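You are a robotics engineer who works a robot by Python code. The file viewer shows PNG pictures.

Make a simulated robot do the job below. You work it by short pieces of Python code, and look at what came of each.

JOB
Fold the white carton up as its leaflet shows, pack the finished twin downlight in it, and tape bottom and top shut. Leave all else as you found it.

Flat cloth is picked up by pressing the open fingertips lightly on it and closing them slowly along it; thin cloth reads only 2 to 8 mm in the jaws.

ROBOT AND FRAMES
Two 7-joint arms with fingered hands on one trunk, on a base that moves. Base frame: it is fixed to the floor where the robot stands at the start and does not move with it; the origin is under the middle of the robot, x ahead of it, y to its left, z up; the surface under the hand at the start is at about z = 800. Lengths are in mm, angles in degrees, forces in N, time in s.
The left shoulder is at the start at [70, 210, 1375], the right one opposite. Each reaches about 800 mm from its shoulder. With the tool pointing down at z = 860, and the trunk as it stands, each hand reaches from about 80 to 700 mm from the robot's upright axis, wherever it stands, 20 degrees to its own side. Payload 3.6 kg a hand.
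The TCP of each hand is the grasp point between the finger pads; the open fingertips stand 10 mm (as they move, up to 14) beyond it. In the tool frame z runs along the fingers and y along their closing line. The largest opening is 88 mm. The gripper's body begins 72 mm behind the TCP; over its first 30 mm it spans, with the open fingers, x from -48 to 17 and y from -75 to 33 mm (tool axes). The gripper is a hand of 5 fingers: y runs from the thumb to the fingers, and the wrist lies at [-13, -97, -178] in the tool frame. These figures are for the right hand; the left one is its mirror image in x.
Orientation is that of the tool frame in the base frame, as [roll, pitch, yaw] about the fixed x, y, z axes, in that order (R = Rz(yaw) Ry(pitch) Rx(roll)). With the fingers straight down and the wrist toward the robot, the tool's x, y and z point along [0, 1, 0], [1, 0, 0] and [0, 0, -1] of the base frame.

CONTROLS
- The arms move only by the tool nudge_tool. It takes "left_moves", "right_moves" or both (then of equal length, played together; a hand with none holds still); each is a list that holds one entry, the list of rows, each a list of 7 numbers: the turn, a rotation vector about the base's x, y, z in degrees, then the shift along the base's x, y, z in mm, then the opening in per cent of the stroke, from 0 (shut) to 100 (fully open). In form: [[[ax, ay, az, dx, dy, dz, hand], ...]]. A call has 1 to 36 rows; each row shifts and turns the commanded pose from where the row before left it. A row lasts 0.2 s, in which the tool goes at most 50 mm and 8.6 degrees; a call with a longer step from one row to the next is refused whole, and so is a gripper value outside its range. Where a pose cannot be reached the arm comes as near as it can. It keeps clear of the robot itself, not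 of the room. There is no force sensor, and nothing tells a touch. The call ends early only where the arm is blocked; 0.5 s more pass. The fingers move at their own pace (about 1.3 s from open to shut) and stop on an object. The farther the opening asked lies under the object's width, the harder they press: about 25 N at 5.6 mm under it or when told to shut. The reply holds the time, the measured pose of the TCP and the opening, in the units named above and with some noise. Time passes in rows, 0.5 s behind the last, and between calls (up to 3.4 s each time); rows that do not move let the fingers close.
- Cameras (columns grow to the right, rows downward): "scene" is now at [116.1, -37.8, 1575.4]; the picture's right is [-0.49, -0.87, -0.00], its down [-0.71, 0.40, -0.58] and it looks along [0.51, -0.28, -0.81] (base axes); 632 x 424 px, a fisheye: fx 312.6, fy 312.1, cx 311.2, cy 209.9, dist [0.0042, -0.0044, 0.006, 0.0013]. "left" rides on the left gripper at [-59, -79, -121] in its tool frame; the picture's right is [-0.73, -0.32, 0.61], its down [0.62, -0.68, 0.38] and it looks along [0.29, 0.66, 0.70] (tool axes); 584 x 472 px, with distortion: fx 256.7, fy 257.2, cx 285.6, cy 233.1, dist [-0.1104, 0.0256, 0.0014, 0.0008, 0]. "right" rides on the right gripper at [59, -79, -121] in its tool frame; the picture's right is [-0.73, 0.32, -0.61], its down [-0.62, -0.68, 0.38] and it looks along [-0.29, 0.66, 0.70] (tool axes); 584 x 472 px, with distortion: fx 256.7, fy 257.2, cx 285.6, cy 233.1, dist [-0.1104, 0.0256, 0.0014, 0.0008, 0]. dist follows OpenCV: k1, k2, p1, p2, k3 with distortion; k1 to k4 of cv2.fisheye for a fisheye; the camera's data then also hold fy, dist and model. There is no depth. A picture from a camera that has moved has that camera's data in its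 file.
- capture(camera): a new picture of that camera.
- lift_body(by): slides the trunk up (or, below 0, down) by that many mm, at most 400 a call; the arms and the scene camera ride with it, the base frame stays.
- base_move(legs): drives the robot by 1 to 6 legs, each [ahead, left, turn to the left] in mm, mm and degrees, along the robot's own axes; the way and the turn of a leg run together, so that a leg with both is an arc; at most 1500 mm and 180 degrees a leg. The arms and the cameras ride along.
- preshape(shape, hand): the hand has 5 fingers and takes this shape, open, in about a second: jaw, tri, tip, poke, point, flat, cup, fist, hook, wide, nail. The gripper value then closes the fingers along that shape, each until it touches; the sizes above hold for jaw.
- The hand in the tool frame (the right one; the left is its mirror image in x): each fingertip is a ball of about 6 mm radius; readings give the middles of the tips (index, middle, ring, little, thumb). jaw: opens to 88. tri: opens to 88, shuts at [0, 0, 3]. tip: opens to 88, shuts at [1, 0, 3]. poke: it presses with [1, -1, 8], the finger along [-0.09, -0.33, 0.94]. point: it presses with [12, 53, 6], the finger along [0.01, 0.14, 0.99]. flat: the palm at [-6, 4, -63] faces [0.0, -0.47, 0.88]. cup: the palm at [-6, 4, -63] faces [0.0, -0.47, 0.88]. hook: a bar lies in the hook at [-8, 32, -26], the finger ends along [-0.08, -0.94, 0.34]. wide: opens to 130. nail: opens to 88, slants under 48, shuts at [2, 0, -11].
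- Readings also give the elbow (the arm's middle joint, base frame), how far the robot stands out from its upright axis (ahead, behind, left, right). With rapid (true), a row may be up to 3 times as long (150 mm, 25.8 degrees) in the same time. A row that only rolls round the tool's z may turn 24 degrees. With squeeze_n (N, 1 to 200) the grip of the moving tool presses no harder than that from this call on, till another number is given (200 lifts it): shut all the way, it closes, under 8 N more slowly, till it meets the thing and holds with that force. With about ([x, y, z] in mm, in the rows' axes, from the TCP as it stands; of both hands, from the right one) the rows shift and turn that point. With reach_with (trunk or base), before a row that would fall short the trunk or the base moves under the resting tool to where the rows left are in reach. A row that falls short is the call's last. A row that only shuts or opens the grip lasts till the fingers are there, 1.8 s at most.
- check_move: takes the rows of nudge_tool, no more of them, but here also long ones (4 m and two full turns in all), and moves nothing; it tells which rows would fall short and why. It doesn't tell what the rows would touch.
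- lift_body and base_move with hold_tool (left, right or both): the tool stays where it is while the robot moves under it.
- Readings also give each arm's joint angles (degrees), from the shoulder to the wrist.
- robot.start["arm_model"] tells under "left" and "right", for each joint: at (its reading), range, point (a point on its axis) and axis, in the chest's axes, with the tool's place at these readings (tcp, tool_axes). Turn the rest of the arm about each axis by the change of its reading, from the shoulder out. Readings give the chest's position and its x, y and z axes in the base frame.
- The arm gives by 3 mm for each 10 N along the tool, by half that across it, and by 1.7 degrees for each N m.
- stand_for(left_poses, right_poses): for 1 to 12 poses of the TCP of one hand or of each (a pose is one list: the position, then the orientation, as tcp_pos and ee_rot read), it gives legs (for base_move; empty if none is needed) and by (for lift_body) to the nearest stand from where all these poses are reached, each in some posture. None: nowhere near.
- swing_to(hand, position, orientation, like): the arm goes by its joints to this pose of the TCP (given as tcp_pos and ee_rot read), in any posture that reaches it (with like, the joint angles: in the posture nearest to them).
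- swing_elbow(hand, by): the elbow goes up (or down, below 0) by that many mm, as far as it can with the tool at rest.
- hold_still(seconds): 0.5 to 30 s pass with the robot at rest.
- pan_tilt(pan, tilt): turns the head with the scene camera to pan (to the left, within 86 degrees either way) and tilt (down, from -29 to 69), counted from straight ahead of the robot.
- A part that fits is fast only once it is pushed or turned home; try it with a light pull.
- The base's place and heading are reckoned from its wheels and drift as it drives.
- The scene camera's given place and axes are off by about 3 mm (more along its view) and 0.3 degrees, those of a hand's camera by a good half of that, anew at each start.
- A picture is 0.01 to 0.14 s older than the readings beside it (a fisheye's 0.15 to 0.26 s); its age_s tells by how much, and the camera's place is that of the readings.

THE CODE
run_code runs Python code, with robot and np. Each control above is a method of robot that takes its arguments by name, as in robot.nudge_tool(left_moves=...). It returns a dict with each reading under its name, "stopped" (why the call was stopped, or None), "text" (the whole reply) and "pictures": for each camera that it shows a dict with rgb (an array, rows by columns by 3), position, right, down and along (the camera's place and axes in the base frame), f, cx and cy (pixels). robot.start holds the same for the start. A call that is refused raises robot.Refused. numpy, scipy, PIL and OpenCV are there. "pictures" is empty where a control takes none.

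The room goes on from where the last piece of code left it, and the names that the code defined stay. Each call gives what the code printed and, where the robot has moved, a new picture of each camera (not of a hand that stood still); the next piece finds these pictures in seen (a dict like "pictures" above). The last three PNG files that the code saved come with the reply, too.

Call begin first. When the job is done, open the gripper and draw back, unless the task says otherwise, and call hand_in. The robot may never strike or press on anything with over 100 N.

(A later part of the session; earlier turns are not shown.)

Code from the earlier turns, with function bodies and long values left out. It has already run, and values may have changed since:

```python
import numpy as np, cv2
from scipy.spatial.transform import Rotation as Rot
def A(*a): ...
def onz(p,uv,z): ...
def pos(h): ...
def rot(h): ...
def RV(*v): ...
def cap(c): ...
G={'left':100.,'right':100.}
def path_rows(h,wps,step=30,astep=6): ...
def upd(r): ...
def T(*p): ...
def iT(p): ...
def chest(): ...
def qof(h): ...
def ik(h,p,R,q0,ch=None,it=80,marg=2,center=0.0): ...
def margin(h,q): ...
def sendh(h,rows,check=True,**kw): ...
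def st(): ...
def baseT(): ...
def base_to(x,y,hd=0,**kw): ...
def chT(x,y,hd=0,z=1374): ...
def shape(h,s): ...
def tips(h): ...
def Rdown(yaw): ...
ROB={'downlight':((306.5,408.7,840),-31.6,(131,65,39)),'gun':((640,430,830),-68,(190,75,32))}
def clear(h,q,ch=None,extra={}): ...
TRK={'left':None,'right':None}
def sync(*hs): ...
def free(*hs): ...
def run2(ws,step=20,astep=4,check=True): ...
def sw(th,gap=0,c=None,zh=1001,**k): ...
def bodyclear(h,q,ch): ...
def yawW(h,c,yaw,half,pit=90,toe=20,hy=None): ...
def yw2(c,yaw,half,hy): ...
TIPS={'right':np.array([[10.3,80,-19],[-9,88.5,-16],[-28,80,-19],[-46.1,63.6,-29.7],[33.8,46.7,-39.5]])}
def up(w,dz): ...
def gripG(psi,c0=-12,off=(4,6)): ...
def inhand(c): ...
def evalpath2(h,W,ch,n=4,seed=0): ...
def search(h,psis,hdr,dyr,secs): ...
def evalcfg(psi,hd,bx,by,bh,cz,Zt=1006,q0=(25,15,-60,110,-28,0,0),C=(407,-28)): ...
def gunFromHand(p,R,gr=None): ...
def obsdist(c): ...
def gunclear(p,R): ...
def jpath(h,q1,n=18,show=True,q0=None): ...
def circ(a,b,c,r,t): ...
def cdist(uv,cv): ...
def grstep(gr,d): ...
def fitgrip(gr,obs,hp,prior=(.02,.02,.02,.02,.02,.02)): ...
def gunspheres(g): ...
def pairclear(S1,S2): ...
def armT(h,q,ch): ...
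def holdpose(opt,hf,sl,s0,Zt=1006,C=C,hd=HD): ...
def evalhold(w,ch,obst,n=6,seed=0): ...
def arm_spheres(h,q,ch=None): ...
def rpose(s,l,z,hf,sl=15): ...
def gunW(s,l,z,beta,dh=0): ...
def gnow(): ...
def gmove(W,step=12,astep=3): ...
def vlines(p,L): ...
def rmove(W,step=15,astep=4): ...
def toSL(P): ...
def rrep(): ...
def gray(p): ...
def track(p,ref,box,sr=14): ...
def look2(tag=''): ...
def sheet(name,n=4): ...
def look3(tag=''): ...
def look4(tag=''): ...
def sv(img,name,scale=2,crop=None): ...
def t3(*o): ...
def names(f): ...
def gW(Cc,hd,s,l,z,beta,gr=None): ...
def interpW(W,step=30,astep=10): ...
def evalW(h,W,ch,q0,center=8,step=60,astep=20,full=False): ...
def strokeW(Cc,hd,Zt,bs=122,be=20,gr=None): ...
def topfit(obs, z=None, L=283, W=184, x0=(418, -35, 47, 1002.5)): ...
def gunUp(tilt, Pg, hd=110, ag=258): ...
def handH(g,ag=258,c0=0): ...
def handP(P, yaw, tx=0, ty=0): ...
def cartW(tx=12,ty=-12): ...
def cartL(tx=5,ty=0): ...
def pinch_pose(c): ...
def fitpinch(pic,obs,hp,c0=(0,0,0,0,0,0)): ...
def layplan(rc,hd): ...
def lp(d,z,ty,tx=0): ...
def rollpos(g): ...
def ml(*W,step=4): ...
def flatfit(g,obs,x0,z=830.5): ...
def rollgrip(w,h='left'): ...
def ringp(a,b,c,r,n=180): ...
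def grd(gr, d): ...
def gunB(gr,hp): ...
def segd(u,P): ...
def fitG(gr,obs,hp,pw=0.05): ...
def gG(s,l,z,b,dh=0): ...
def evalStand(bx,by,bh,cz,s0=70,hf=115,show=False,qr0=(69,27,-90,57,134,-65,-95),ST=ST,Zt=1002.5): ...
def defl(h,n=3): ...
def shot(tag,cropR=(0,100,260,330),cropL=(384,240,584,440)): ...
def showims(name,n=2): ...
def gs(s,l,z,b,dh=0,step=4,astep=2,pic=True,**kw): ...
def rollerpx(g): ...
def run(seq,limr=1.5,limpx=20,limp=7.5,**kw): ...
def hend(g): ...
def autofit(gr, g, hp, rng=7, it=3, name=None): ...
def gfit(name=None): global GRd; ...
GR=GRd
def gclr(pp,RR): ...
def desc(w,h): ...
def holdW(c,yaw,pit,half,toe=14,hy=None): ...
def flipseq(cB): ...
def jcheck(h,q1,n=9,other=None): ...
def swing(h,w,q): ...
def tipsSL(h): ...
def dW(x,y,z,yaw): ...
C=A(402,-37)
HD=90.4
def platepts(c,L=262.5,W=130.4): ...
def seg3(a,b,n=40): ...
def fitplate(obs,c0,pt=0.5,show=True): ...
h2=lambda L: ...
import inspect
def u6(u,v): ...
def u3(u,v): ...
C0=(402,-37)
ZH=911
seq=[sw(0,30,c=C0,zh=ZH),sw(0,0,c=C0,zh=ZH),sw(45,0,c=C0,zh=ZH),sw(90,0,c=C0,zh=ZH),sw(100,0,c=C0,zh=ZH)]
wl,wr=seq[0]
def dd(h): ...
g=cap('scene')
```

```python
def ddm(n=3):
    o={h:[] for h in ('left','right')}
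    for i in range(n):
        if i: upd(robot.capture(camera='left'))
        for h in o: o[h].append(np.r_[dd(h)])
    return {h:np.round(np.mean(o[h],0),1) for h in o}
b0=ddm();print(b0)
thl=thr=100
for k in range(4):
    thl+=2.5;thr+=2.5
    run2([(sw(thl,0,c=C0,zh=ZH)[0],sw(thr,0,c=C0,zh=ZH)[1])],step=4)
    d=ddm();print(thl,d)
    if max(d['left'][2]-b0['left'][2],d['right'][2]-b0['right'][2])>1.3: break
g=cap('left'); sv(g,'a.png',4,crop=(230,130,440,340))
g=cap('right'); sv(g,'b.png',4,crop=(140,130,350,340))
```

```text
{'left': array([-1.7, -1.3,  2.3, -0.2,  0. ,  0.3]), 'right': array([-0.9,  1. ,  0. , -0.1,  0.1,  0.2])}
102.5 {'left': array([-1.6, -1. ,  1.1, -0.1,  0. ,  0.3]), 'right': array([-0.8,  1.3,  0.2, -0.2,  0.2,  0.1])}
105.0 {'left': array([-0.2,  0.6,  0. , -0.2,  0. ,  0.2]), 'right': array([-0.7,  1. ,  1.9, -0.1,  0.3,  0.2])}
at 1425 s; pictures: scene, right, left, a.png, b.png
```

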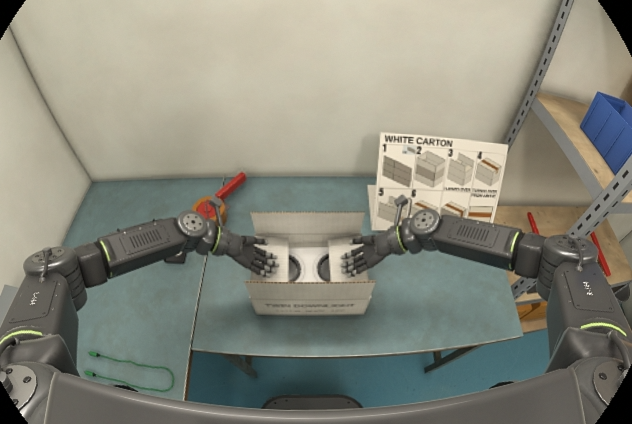

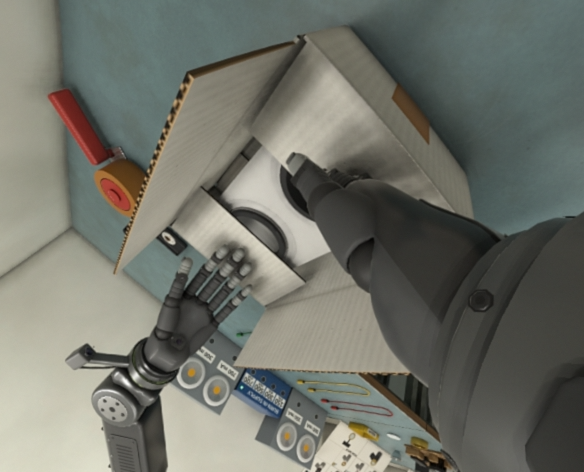

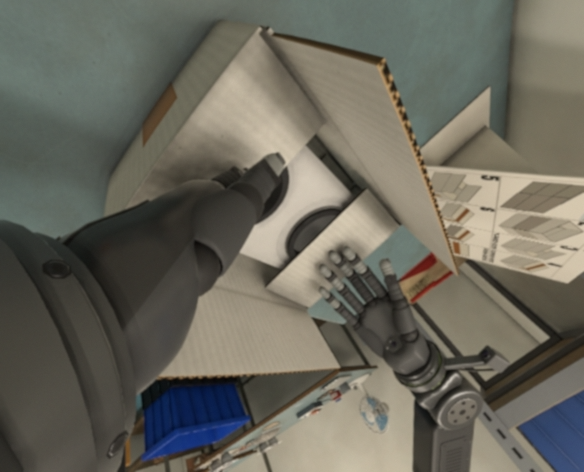

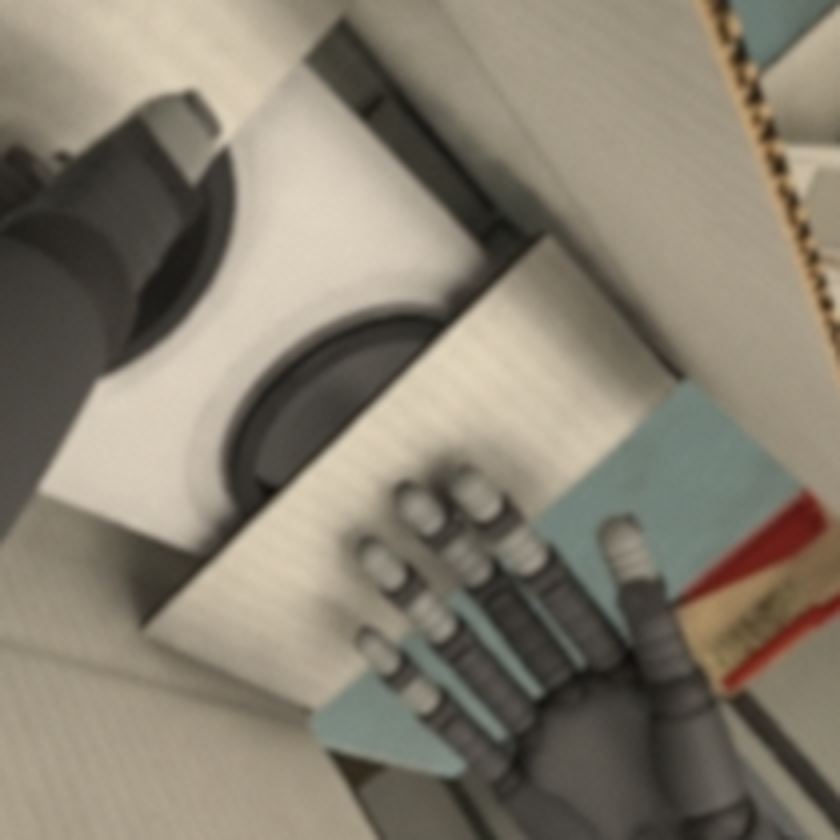

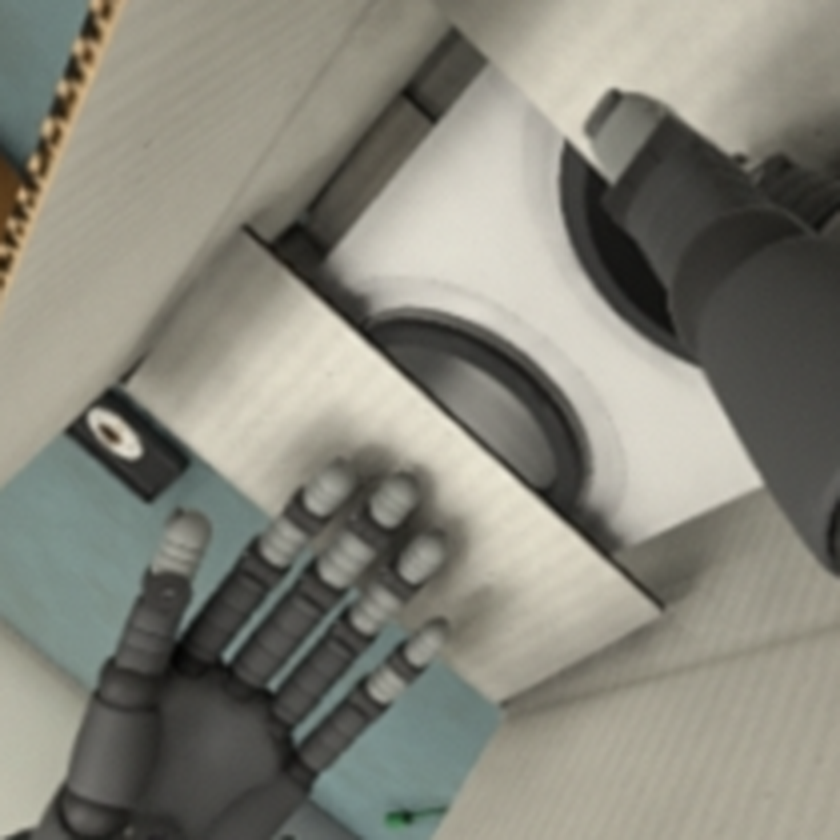

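```python
gl_=cap('left');gr_=cap('right')
def t3x(obs):
    Am=np.zeros((3,3));bm=np.zeros(3)
    for pic,u in obs:
        p0=np.array(pic['position']);d=onz(pic,u,0)-p0 if True else None; d/=np.linalg.norm(d)
        M=np.eye(3)-np.outer(d,d);Am+=M;bm+=M@p0
    return iT(np.linalg.solve(Am,bm))
try:
    print(np.round(t3x([(gl_,(230+547/4-.5,130+235/4-.5)),(gr_,(140+455/4-1,130+28/4-.5))]),1))
except Exception as e: print(e)
# flap tip corners on the plane x = const (carton inner side)
def onx(pic,u,x):
    p0=iT(np.array(pic['position']));d=iT(onz(pic,u,0))-p0
    return p0+d*(x-p0[0])/d[0]
print('R flap far tip',np.round(onx(gl_,(230+547/4-.5,130+235/4-.5),402+87),1),'hinge',np.round(onx(gl_,(230+688/4-.5,130+380/4-.5),402+87),1))
print('L flap far tip',np.round(onx(gr_,(140+245/4-.5,130+230/4-.5),402+87),1),'hinge',np.round(onx(gr_,(140+125/4-.5,130+383/4-.5),402+87),1))
print(np.round(tips('left'),1),np.round(tips('right'),1))
```

```text
[481.6 -85.7 894.5]
R flap far tip [ 489.  -122.8  866.8] hinge [ 489.  -161.3  918.7]
L flap far tip [489.   15.4 895.3] hinge [489.  100.  912.4]
[[418.5  47.7 915.3]
 [400.9  43.3 904.3]
 [382.4  47.9 909.1]
 [361.3  59.9 925.8]
 [440.2  69.7 949.8]] [[ 417.1 -121.6  916.3]
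 [ 399.8 -122.1  906.1]
 [ 380.1 -120.5  912. ]
 [ 361.1 -132.7  928.2]
 [ 439.4 -141.9  950.7]]
at 1425 s; pictures: none, as the robot has not moved
```

```python
run2([sw(107.5,0,c=C0,zh=ZH)],step=4)
print(dd('left'),dd('right'))
upd(robot.hold_still(seconds=4))
print(dd('left'),dd('right'))
run2([sw(90,0,c=C0,zh=ZH),sw(70,0,c=C0,zh=ZH),sw(55,8,c=C0,zh=ZH),sw(30,30,c=C0,zh=ZH)],step=10)
g=cap('scene'); sv(g,'a.png',4,crop=(180,130,440,330))
```

```text
(array([-0.3, -0.3,  3.9]), array([0.4, 0. , 0.3])) (array([-0.8, -0.7,  3.4]), array([-0.8,  0.3,  0. ]))
(array([-0.3, -0.1,  4.2]), array([0.2, 0. , 0.4])) (array([1.3, 0.8, 2.3]), array([-0.4,  0.1, -0. ]))
at 1433 s; pictures: scene, right, left, a.png
```

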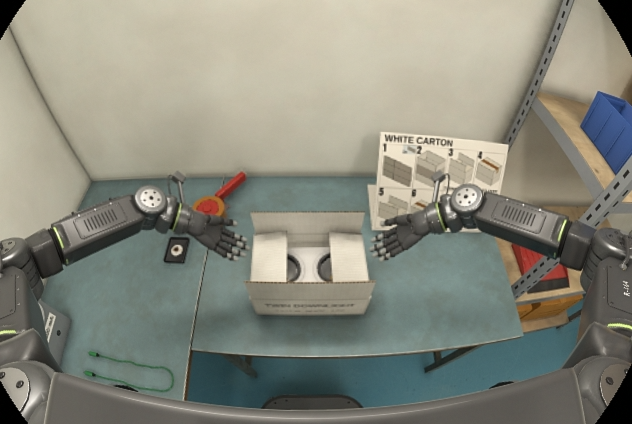

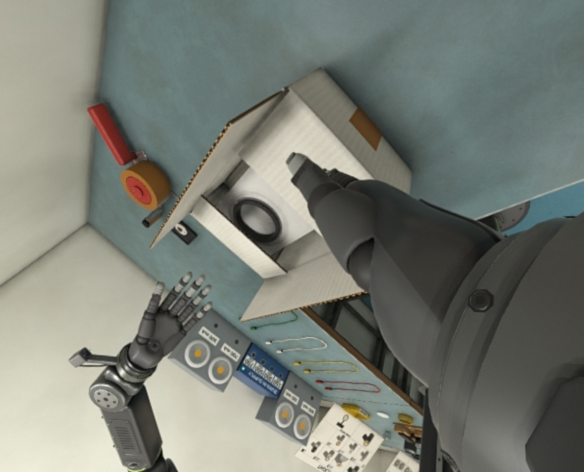

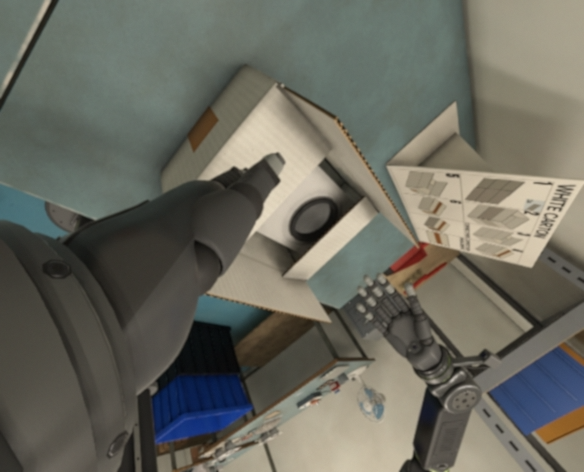

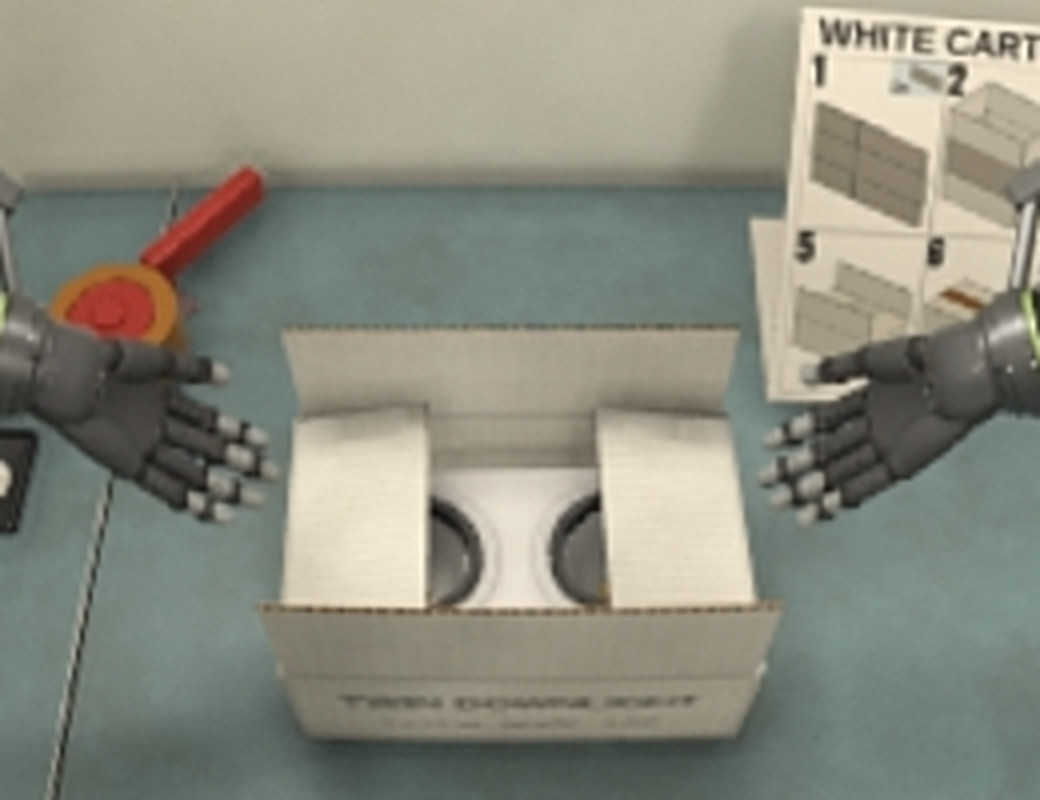

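```python
def u4(u,v,o=(180,130)): return (o[0]+u/4-.5,o[1]+v/4-.5)
for n,u in (('L tip',(425,405)),('L hinge',(296,420)),('R tip',(597,408)),('R hinge',(727,417))):
    print(n,np.round(onx(g,u4(*u),402+87+4),1))
gl_=cap('left');gr_=cap('right')
sv(gl_,'a.png',4,crop=(230,70,440,330));sv(gr_,'b.png',4,crop=(140,70,350,330))
```

```text
L tip [493.   25.1 923.1]
L hinge [493.  112.8 903.4]
R tip [493. -86. 921.]
R hinge [ 493.  -172.3  910.6]
at 1433 s; pictures: a.png, b.png
```

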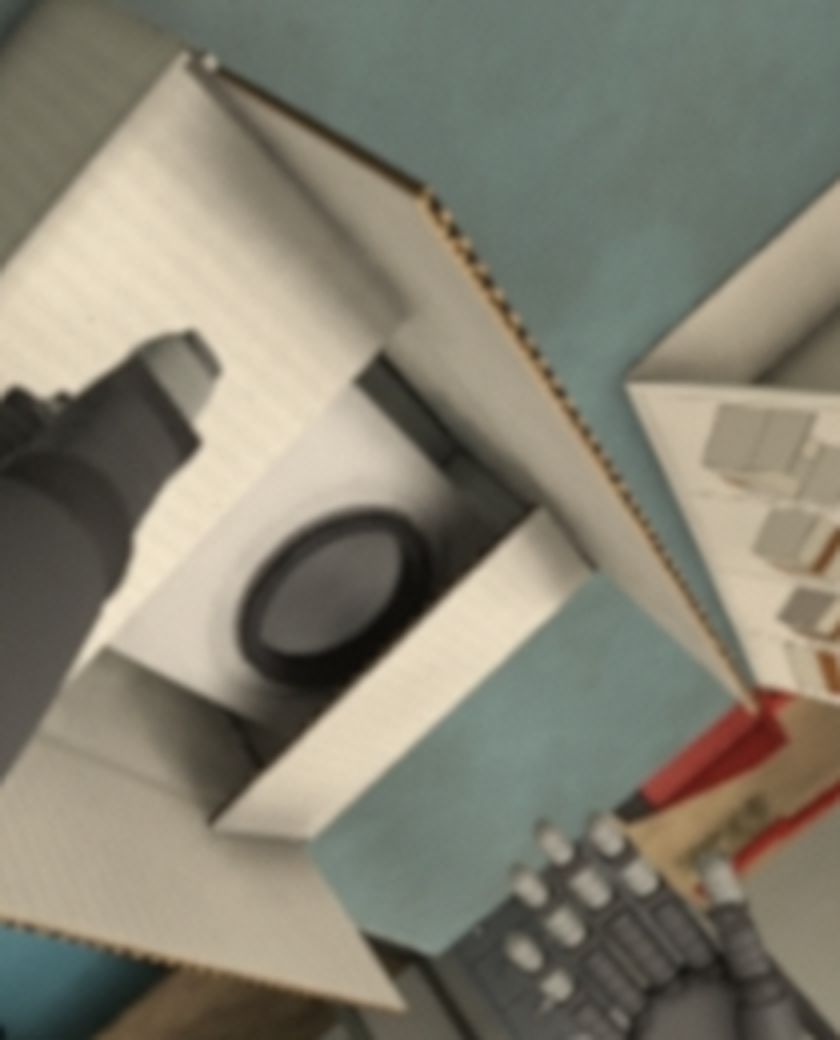

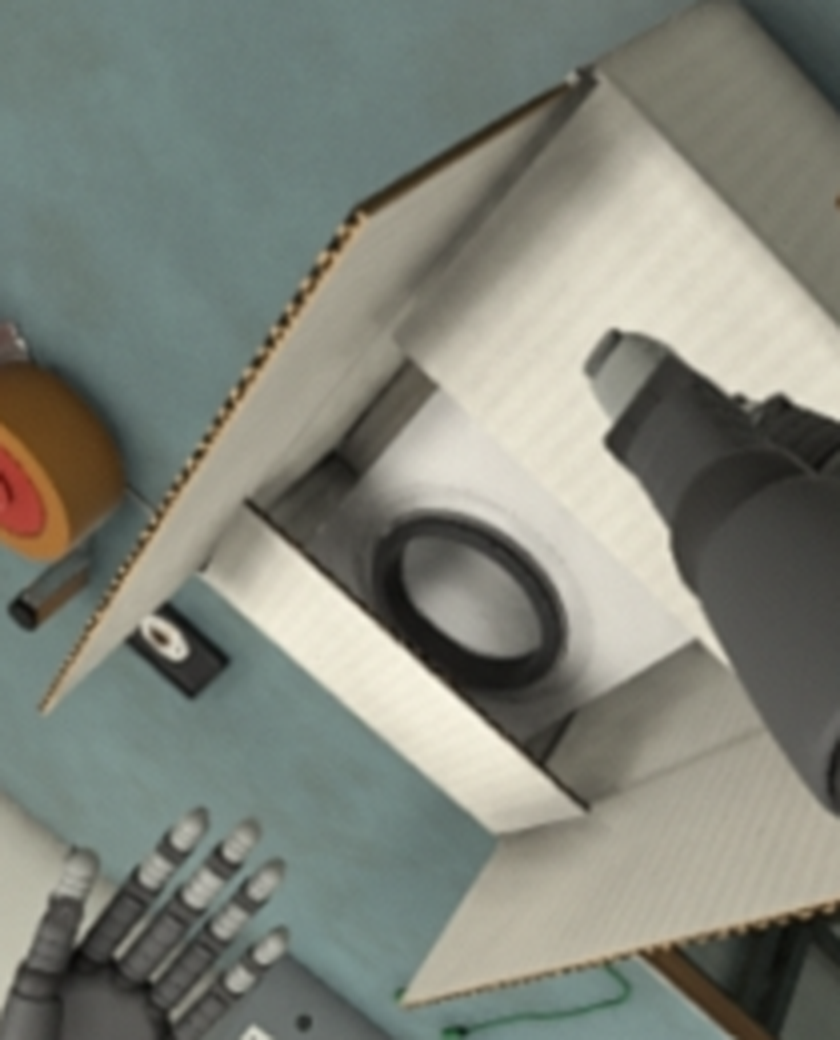

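```python
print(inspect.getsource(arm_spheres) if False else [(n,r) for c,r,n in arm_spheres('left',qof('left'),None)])
Csq,HDsq=C.copy(),HD
def STt(Zt): return [(-175,Zt-58,150),(-147,Zt-58,150),(-149,Zt-15,135),(-153,Zt+15,112),(-141,Zt+15,92),(-100,Zt+11,65),(-60,Zt+11,58),(60,Zt+11,55),(146,Zt+11,44),(164,Zt+10,34),(168,Zt-2,25),(166,Zt-15,20),(149,Zt-15,20),(149,Zt-40,24),(149,Zt-58,27),(156,Zt-59,56),(172,Zt-59,56)]
def evalTop(c,hd,b,cz,Zt=916,show=False,gr=None):
    global C,HD,GR
    C0_,HD0_,GR0_=C,HD,GR
    C,HD=A(*c),hd; GR=gr or gripG(70,-12,(4,1))
    ROB['carton']=((c[0],c[1],859),hd,(142,92.5,57))
    ch=chT(b[0],b[1],b[2],cz); q=A(24,55,-39,107,11,49,12); out=[]
    w=rpose(5,5,Zt-5.5,100,14); qr,e=ik('right',T(*w[0]),w[1],A(66,37,-80,89,116,-56,-65),ch,center=3); SR=armT('right',qr,ch)
    for s,z,be in STt(Zt):
        w=gunW(s,0,z,be); q,e=ik('left',T(*w[0]),w[1],q,ch,center=4,it=40)
        cl=[k for k in clear('left',q,ch) if k[1]!='carton'][0]
        out.append((e,margin('left',q),bodyclear('left',q,ch),cl[0]))
        if show: print(s,z-Zt,be,np.round(q).astype(int),'e',round(e,1),'m',round(out[-1][1]),'body',round(out[-1][2]),cl,'R',round(pairclear(gunspheres(gG(s,0,z,be))+armT('left',q,ch)[3:],SR)))
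    if show: print('R',np.round(qr),round(margin('right',qr)),clear('right',qr,ch)[:3])
    C,HD,GR=C0_,HD0_,GR0_
    o=np.array(out);return np.round([o[:,0].max(),o[:,1].min(),o[:,2].min(),o[:,3].min(),margin('right',qr)],1)
print(evalTop((383,17),48.5,(-104,-47,0),1194,show=True))
for cz in (1160,1194,1230,1270): print(cz,evalTop((383,17),48.5,(-104,-47,0),cz))
```

```text
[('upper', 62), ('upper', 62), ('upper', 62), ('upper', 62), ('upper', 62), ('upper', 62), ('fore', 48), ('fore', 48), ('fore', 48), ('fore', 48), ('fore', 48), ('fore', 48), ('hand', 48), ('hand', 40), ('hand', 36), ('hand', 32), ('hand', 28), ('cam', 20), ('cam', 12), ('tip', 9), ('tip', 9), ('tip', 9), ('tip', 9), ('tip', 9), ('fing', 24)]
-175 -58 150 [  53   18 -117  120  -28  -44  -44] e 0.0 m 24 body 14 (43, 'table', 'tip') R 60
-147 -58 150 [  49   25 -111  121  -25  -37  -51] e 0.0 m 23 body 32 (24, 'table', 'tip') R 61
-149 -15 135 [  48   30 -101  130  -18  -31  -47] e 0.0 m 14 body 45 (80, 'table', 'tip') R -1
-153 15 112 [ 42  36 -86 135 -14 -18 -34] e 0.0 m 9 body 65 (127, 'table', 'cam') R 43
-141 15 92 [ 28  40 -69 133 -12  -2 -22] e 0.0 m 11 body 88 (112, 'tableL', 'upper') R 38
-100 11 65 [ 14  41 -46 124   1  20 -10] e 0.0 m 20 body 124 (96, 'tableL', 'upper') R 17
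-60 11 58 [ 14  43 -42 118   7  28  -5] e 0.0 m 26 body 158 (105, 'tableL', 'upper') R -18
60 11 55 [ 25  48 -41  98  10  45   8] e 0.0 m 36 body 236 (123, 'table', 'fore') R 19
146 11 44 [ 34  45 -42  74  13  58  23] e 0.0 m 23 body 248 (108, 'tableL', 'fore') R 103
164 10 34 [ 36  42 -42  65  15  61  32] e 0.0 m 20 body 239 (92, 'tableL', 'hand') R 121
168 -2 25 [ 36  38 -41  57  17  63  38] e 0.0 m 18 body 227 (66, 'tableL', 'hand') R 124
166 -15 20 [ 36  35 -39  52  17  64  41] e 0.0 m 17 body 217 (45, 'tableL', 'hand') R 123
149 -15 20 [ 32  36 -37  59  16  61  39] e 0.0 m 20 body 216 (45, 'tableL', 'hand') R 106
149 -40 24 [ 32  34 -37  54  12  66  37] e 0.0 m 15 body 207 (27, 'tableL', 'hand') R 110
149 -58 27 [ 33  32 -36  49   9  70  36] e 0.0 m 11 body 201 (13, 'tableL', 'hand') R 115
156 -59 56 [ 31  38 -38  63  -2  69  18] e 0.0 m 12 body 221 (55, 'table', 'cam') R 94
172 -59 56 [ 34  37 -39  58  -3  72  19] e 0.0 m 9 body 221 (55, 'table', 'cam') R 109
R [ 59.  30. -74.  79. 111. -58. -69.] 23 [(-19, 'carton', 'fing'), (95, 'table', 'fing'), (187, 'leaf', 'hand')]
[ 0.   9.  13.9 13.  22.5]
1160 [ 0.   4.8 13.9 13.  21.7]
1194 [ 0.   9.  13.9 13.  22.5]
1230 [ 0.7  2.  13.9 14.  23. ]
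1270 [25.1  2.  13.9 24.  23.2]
at 1433 s; pictures: none, as the robot has not moved
```

```python
ROB['carton']=((402,-37,902),90.4,(142,92.5,101))
ZG=866
def ypath(f,c0=(402,-37),c1=(383,17),y0=0.4,y1=-41.5,dh=0,dz=0):
    c=A(*c0)*(1-f)+A(*c1)*f; y=y0*(1-f)+y1*f
    return yw2((c[0],c[1],ZG+dz),y,141+7*f+dh,0.42*y)
b=baseT()
for cz in (1387,1330,1280):
    ch=chT(b[0],b[1],b[2],cz)
    for i,h in enumerate(('left','right')):
        W=[(iT(pos(h))+A(0,0,cz-1387),rot(h)),ypath(0,dh=30,dz=80)[i],ypath(0,dh=30)[i]]+[ypath(f)[i] for f in (0,.25,.5,.75,1)]+[ypath(1,dh=40)[i],ypath(1,dh=40,dz=150)[i]]
        res=evalW(h,W,ch,qof(h),full=True)
        print(cz,h,'err',round(max(r[1] for r in res),1),'marg',round(min(r[2] for r in res)),'body',round(min(r[3] for r in res)),np.round(res[-3][0]).astype(int))
for f in (0,.5,1):
    for i,h in enumerate(('left','right')):
        w=ypath(f)[i]; tp=np.array([w[0]+iT(w[1]@t) for t in TIPS[h]])
        c=A(402,-37)*(1-f)+A(383,17)*f; hd=90.4*(1-f)+48.5*f
        print(f,h,[np.round(np.r_[(RV(0,0,-hd)@np.r_[t[:2]-c,0])[:2],t[2]]).astype(int).tolist() for t in tp])
```

```text
1387 left err 28.3 marg 2 body 189 [  62   22 -105   14  162  -79   33]
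1387 right err 0.0 marg 6 body 96 [-15  40 -29 121  55 -40 122]
1330 left err 3.2 marg 2 body 211 [ 61  34 -79  39 135 -76  49]
1330 right err 14.5 marg 2 body 100 [-16  40 -23 131  52 -49 129]
1280 left err 0.0 marg 2 body 235 [ 60  39 -66  51 125 -78  59]
1280 right err 32.3 marg 2 body 104 [-14  40 -19 139  52 -57 137]
0 left [[143, -14, 880], [140, 1, 865], [143, 22, 867], [153, 44, 876], [162, -25, 920]]
0 right [[-143, -16, 879], [-140, 1, 865], [-143, 21, 869], [-153, 43, 880], [-162, -29, 917]]
0.5 left [[149, -14, 880], [143, 1, 865], [142, 21, 867], [147, 46, 876], [170, -20, 920]]
0.5 right [[-142, -16, 879], [-144, 1, 865], [-151, 20, 869], [-166, 39, 880], [-158, -34, 917]]
1 left [[155, -12, 880], [147, 0, 865], [141, 20, 867], [141, 45, 876], [177, -14, 920]]
1 right [[-142, -15, 879], [-148, 1, 865], [-159, 18, 869], [-178, 33, 880], [-153, -36, 917]]
at 1433 s; pictures: none, as the robot has not moved
```

```python
def ypath(f,c0=(402,-37),c1=(383,17),y0=0.4,y1=-41.5,dh=0,dz=0,kl=0.42,kr=0.34,pl=70,pr=75):
    c=A(*c0)*(1-f)+A(*c1)*f; y=y0*(1-f)+y1*f; c3=(c[0],c[1],ZG+dz)
    return (yawW('left',c3,y,141+7*f*(1-kl)/0.58+dh,pit=pl,toe=26,hy=kl*y),yawW('right',c3,y,141+7*f*(1-kr)/0.66+dh,pit=pr,toe=26,hy=kr*y))
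import time;t0=time.time()
for bx in (-130,-90,-50):
  for cz in (1380,1330,1280):
    ch=chT(bx,-45,0,cz); o=[]
    for i,h in enumerate(('left','right')):
        for p in (55,70):
            kw=dict(pl=p,pr=p)
            W=[ypath(f,**kw)[i] for f in (0,.5,1)]+[ypath(1,dh=30,dz=60,**kw)[i]]
            r=evalW(h,W,ch,qof(h)); o.append((h[0],p,round(r[0]),round(r[1]),round(r[2])))
    print(bx,cz,o)
print(time.time()-t0)
```

```text
-130 1380 [('l', 55, 20, 2, 184), ('l', 70, 30, 2, 188), ('r', 55, 0, 24, 65), ('r', 70, 0, 25, 104)]
-130 1330 [('l', 55, 0, 5, 201), ('l', 70, 16, 2, 192), ('r', 55, 0, 15, 67), ('r', 70, 0, 17, 106)]
-130 1280 [('l', 55, 0, 7, 225), ('l', 70, 0, 2, 224), ('r', 55, 0, 6, 68), ('r', 70, 0, 9, 110)]
-90 1380 [('l', 55, 0, 9, 186), ('l', 70, 2, 2, 189), ('r', 55, 0, 20, 50), ('r', 70, 0, 20, 85)]
-90 1330 [('l', 55, 0, 11, 214), ('l', 70, 0, 4, 218), ('r', 55, 0, 10, 50), ('r', 70, 0, 11, 86)]
-90 1280 [('l', 55, 0, 12, 236), ('l', 70, 0, 5, 241), ('r', 55, 4, 2, 52), ('r', 70, 0, 3, 88)]
-50 1380 [('l', 55, 0, 13, 199), ('l', 70, 0, 8, 207), ('r', 55, 0, 17, 21), ('r', 70, 0, 15, 59)]
-50 1330 [('l', 55, 0, 15, 212), ('l', 70, 0, 9, 235), ('r', 55, 0, 6, 21), ('r', 70, 0, 6, 59)]
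-50 1280 [('l', 55, 0, 16, 220), ('l', 70, 0, 9, 243), ('r', 55, 19, 2, 21), ('r', 70, 18, 2, 60)]
5.121755123138428
at 1433 s; pictures: none, as the robot has not moved
```

```python
kw=dict(pl=66,pr=72,kl=0.45)
ch=chT(-58,-45,0,1372)
for i,h in enumerate(('left','right')):
    W=[ypath(0,dh=30,dz=90,**kw)[i],ypath(0,dh=30,**kw)[i]]+[ypath(f,**kw)[i] for f in (0,.5,1)]+[ypath(1,dh=30,**kw)[i],ypath(1,dh=30,dz=100,**kw)[i]]
    print(h,np.round(evalW(h,W,ch,qof(h)),1))
free()
run2([ypath(0,dh=45,dz=130,c0=(372,-37),**kw)],step=25,astep=6)
base_to(-58,-45,0)
upd(robot.lift_body(by=float(1372-chest()[0][2])))
run2([ypath(0,dh=30,dz=90,**kw),ypath(0,dh=25,**kw)],step=20)
st()
g=cap('scene'); sv(g,'a.png',4,crop=(180,150,440,350))
```

```text
left [  0.    4.1 202.1]
right [ 0.   7.4 70.6]
left T [372.9 109.7 948.6] z [ 0.02 -1.   -0.03] y [ 0.41  0.04 -0.91] open 80.7 flat q [ 34  57 -79  89 139 -26  50] elbT [ 123.  410. 1218.]
right T [ 382.6 -183.5  950.9] z [ 0.01  1.   -0.03] y [ 0.31 -0.03 -0.95] open 0.0 flat q [ 42  55 -87  87 140 -28  58] elbT [ 150. -491. 1229.]
baseT [-57.23 -45.62] hd 0.1 chest z 1375.0 t 1438.6
at 1439 s; pictures: scene, right, left, a.png
```

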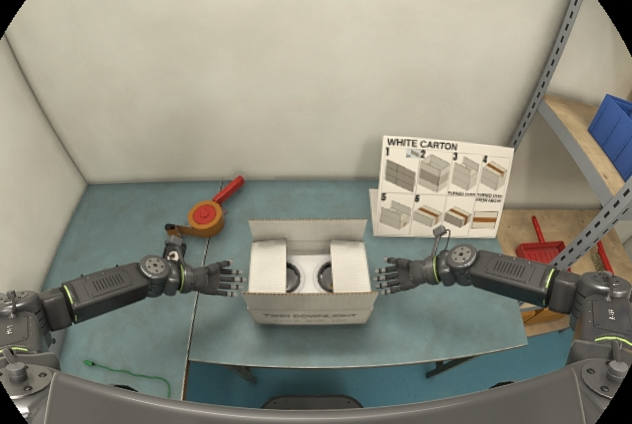

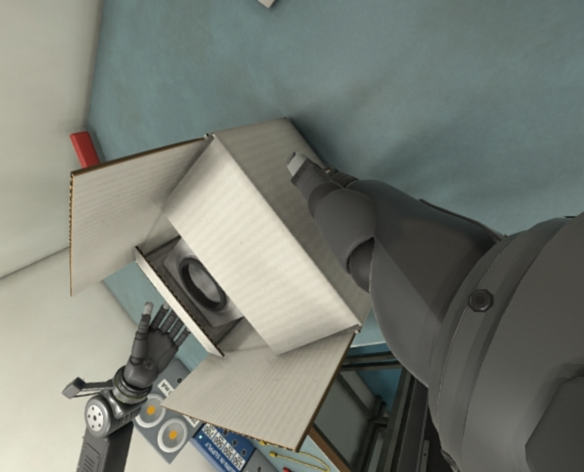

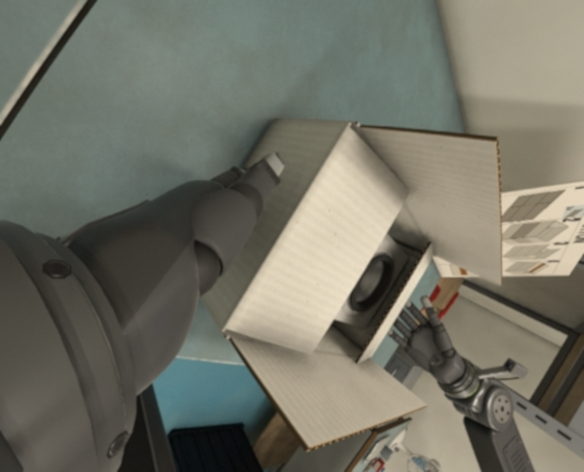

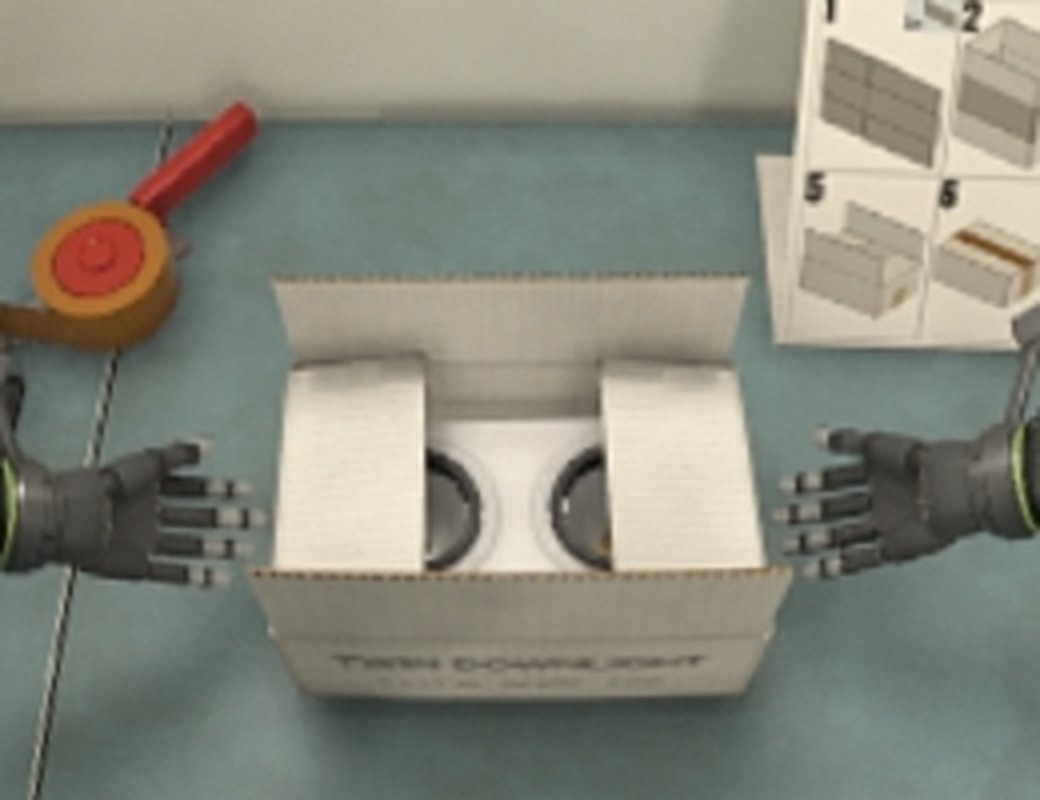

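```python
sync()
run2([ypath(0,dh=8,**kw)],step=8); print(dd('left'),dd('right'))
run2([ypath(0,dh=0,**kw)],step=3); print(dd('left'),dd('right'))
run2([ypath(f,**kw) for f in (0.12,0.24,0.36)],step=6,astep=1.5); print(dd('left'),dd('right'))
g=cap('scene'); sv(g,'a.png',4,crop=(180,150,440,350))
```

```text
(array([-1.6,  1.3,  1.9]), array([ 0.2,  0.1, -0.1])) (array([ 0.8, -0.1,  1.1]), array([-0.4,  0.1,  0. ]))
(array([-1.1,  3.1, -0.3]), array([ 0.7, -0. , -0.1])) (array([ 0.3, -2.8,  0.5]), array([-1.1, -0. , -0.2]))
(array([ 1.3,  2.8, -0.6]), array([1. , 0.2, 0.3])) (array([-0.5, -3.5, -0.9]), array([-1.2,  0.1, -0.4]))
at 1443 s; pictures: scene, right, left, a.png
```

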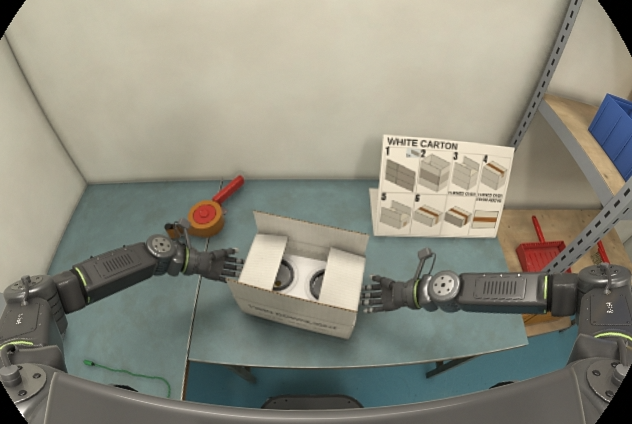

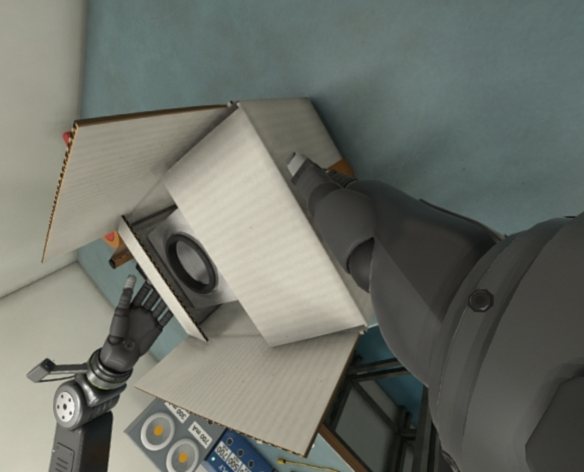

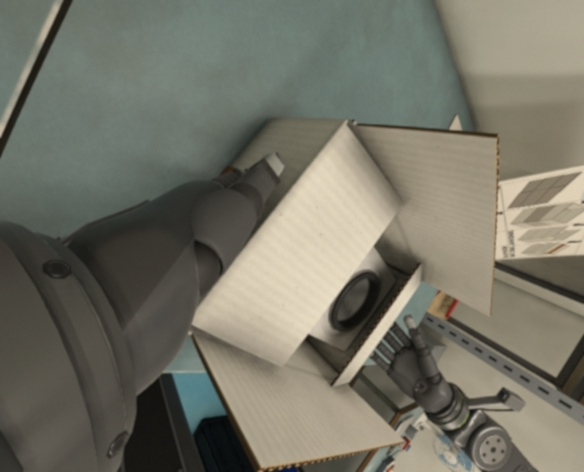

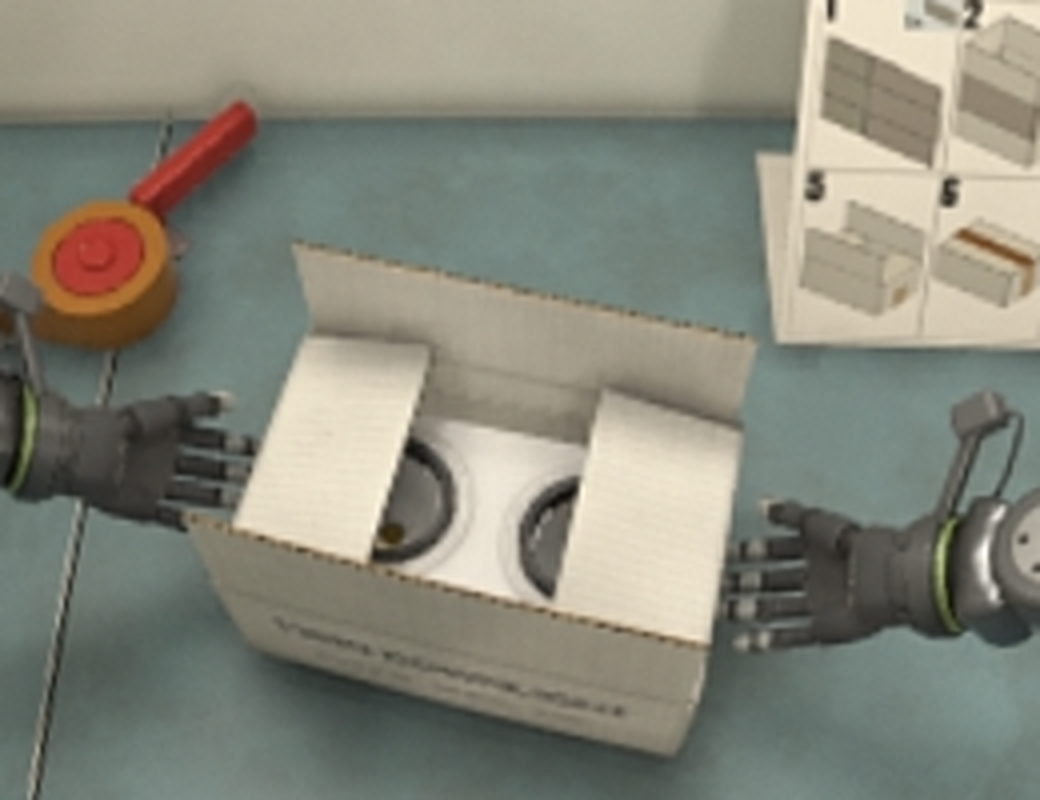

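```python
run2([ypath(f,**kw) for f in (0.48,0.6,0.72)],step=6,astep=1.5); print(dd('left'),dd('right'))
run2([ypath(f,**kw) for f in (0.84,0.92,1.0)],step=6,astep=1.5); print(dd('left'),dd('right'))
st()
g=cap('scene'); sv(g,'a.png',5,crop=(200,180,420,380))
```

```text
(array([0.9, 0.8, 0.1]), array([ 0.9, -0.2,  0.3])) (array([-1. , -1.6, -1.7]), array([-1.1,  0.4, -0.3]))
(array([ 1.6,  2.3, -0.4]), array([ 0.9, -0.2, -0.1])) (array([ 1. , -1. , -0.3]), array([-0.9,  0.2, -0.4]))
left T [449.2 119.9 948.6] z [-0.31 -0.95 -0.05] y [ 0.4  -0.08 -0.91] open 0.2 flat q [ 49  38 -79  51 137 -62  39] elbT [ 207.  332. 1203.]
right T [272.  -70.7 951.2] z [ 0.26  0.96 -0.05] y [ 0.29 -0.13 -0.95] open 0.0 flat q [  53   48 -121  116  144   28   65] elbT [ 186. -464. 1223.]
baseT [-57.23 -45.62] hd 0.1 chest z 1372.2 t 1448.5
at 1448 s; pictures: scene, right, left, a.png
```

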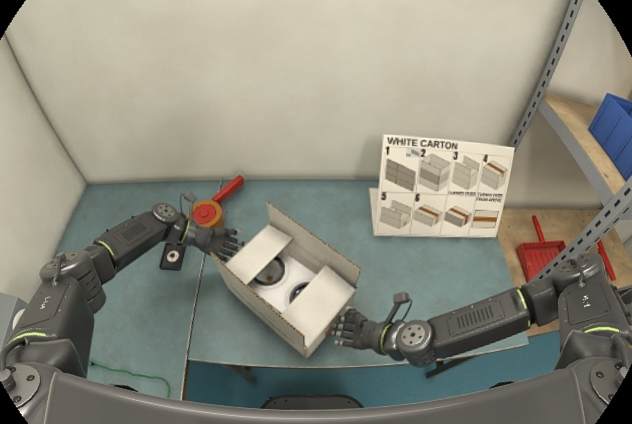

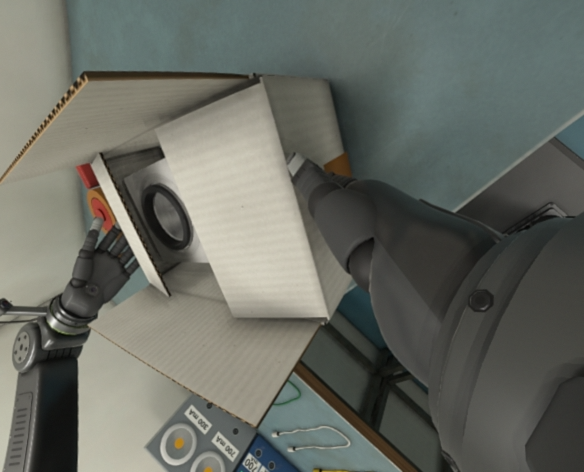

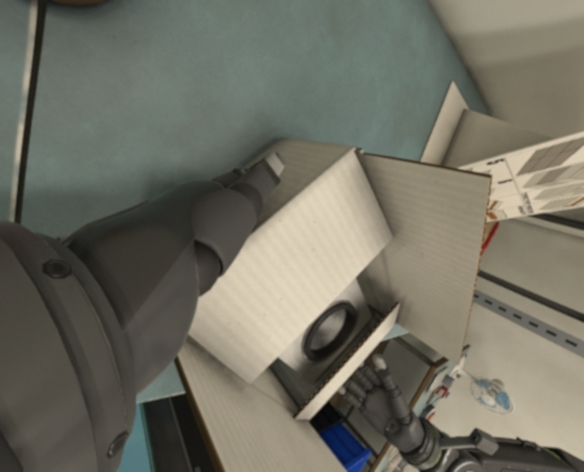

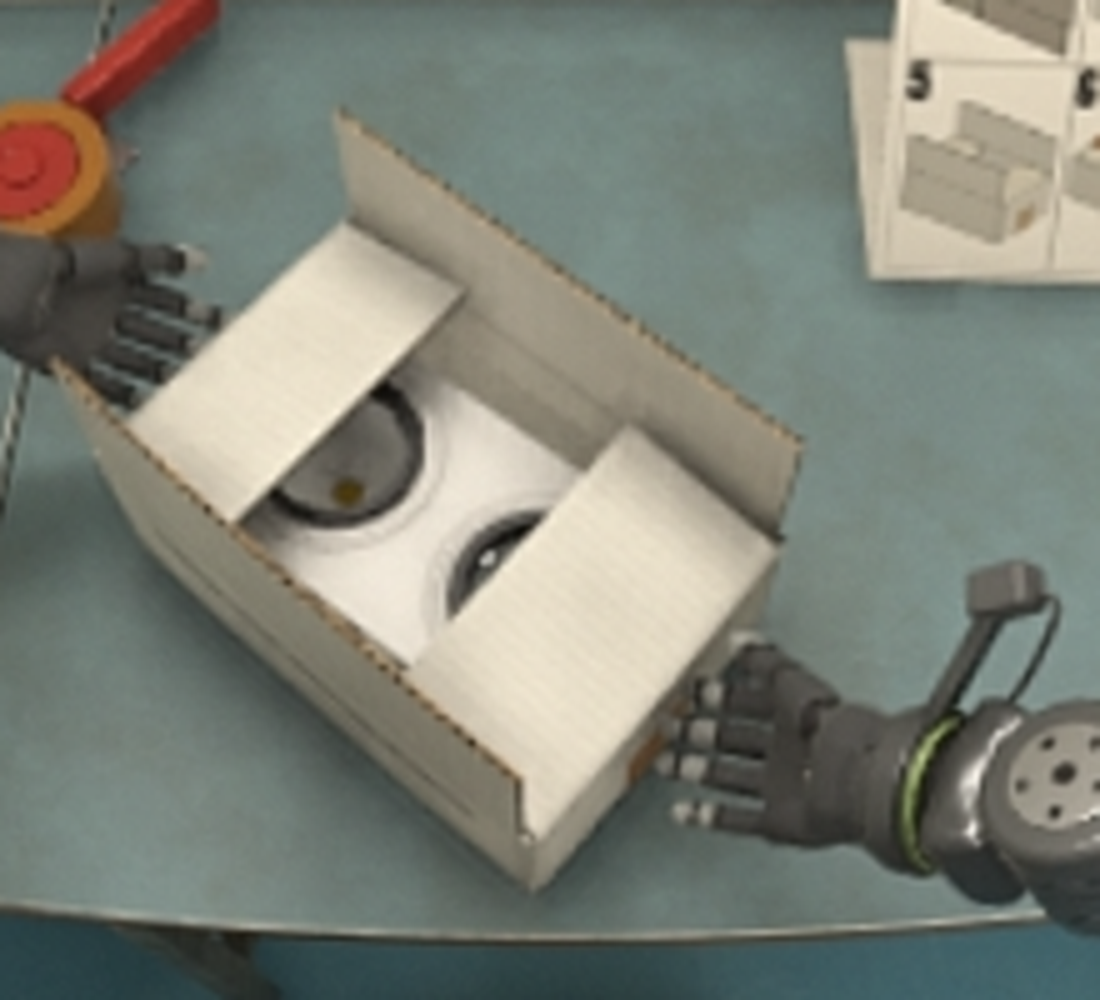

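```python
def u5(u,v,o=(200,180),k=5): return (o[0]+u/k-.5,o[1]+v/k-.5)
x=topfit([(g,[u5(520,780),u5(55,362),u5(340,110),u5(805,442)])],z=998,L=278,W=182,x0=(383,17,48,998))
run2([ypath(1,dh=12,**kw),ypath(1,dh=30,dz=10,**kw)],step=6)
wl,wr=ypath(1,dh=45,dz=100,**kw)
run2([(up((wl[0]+A(-10,15,0),wl[1]),0),wr)],step=15)
free()
st()
g=cap('scene'); sv(g,'a.png',5,crop=(200,180,420,380))
```

```text
top [386.5  18.6  50.  997.8] res [ 0.6 -0.9 -1.2 -1.1 -0.7  0.6  1.1  1.2 -0.2]
left T [ 467.5  164.4 1051.5] z [-0.31 -0.95 -0.04] y [ 0.4  -0.09 -0.91] open 0.2 flat q [ 57  48 -78  60 136 -68  48] elbT [ 205.  376. 1257.]
right T [ 240.4 -103.9 1052.7] z [ 0.26  0.96 -0.04] y [ 0.29 -0.12 -0.95] open 0.0 flat q [  67   63 -129  139  155   31   53] elbT [ 156. -516. 1289.]
baseT [-57.23 -45.62] hd 0.1 chest z 1372.4 t 1452.5
at 1452 s; pictures: scene, right, left, a.png
```

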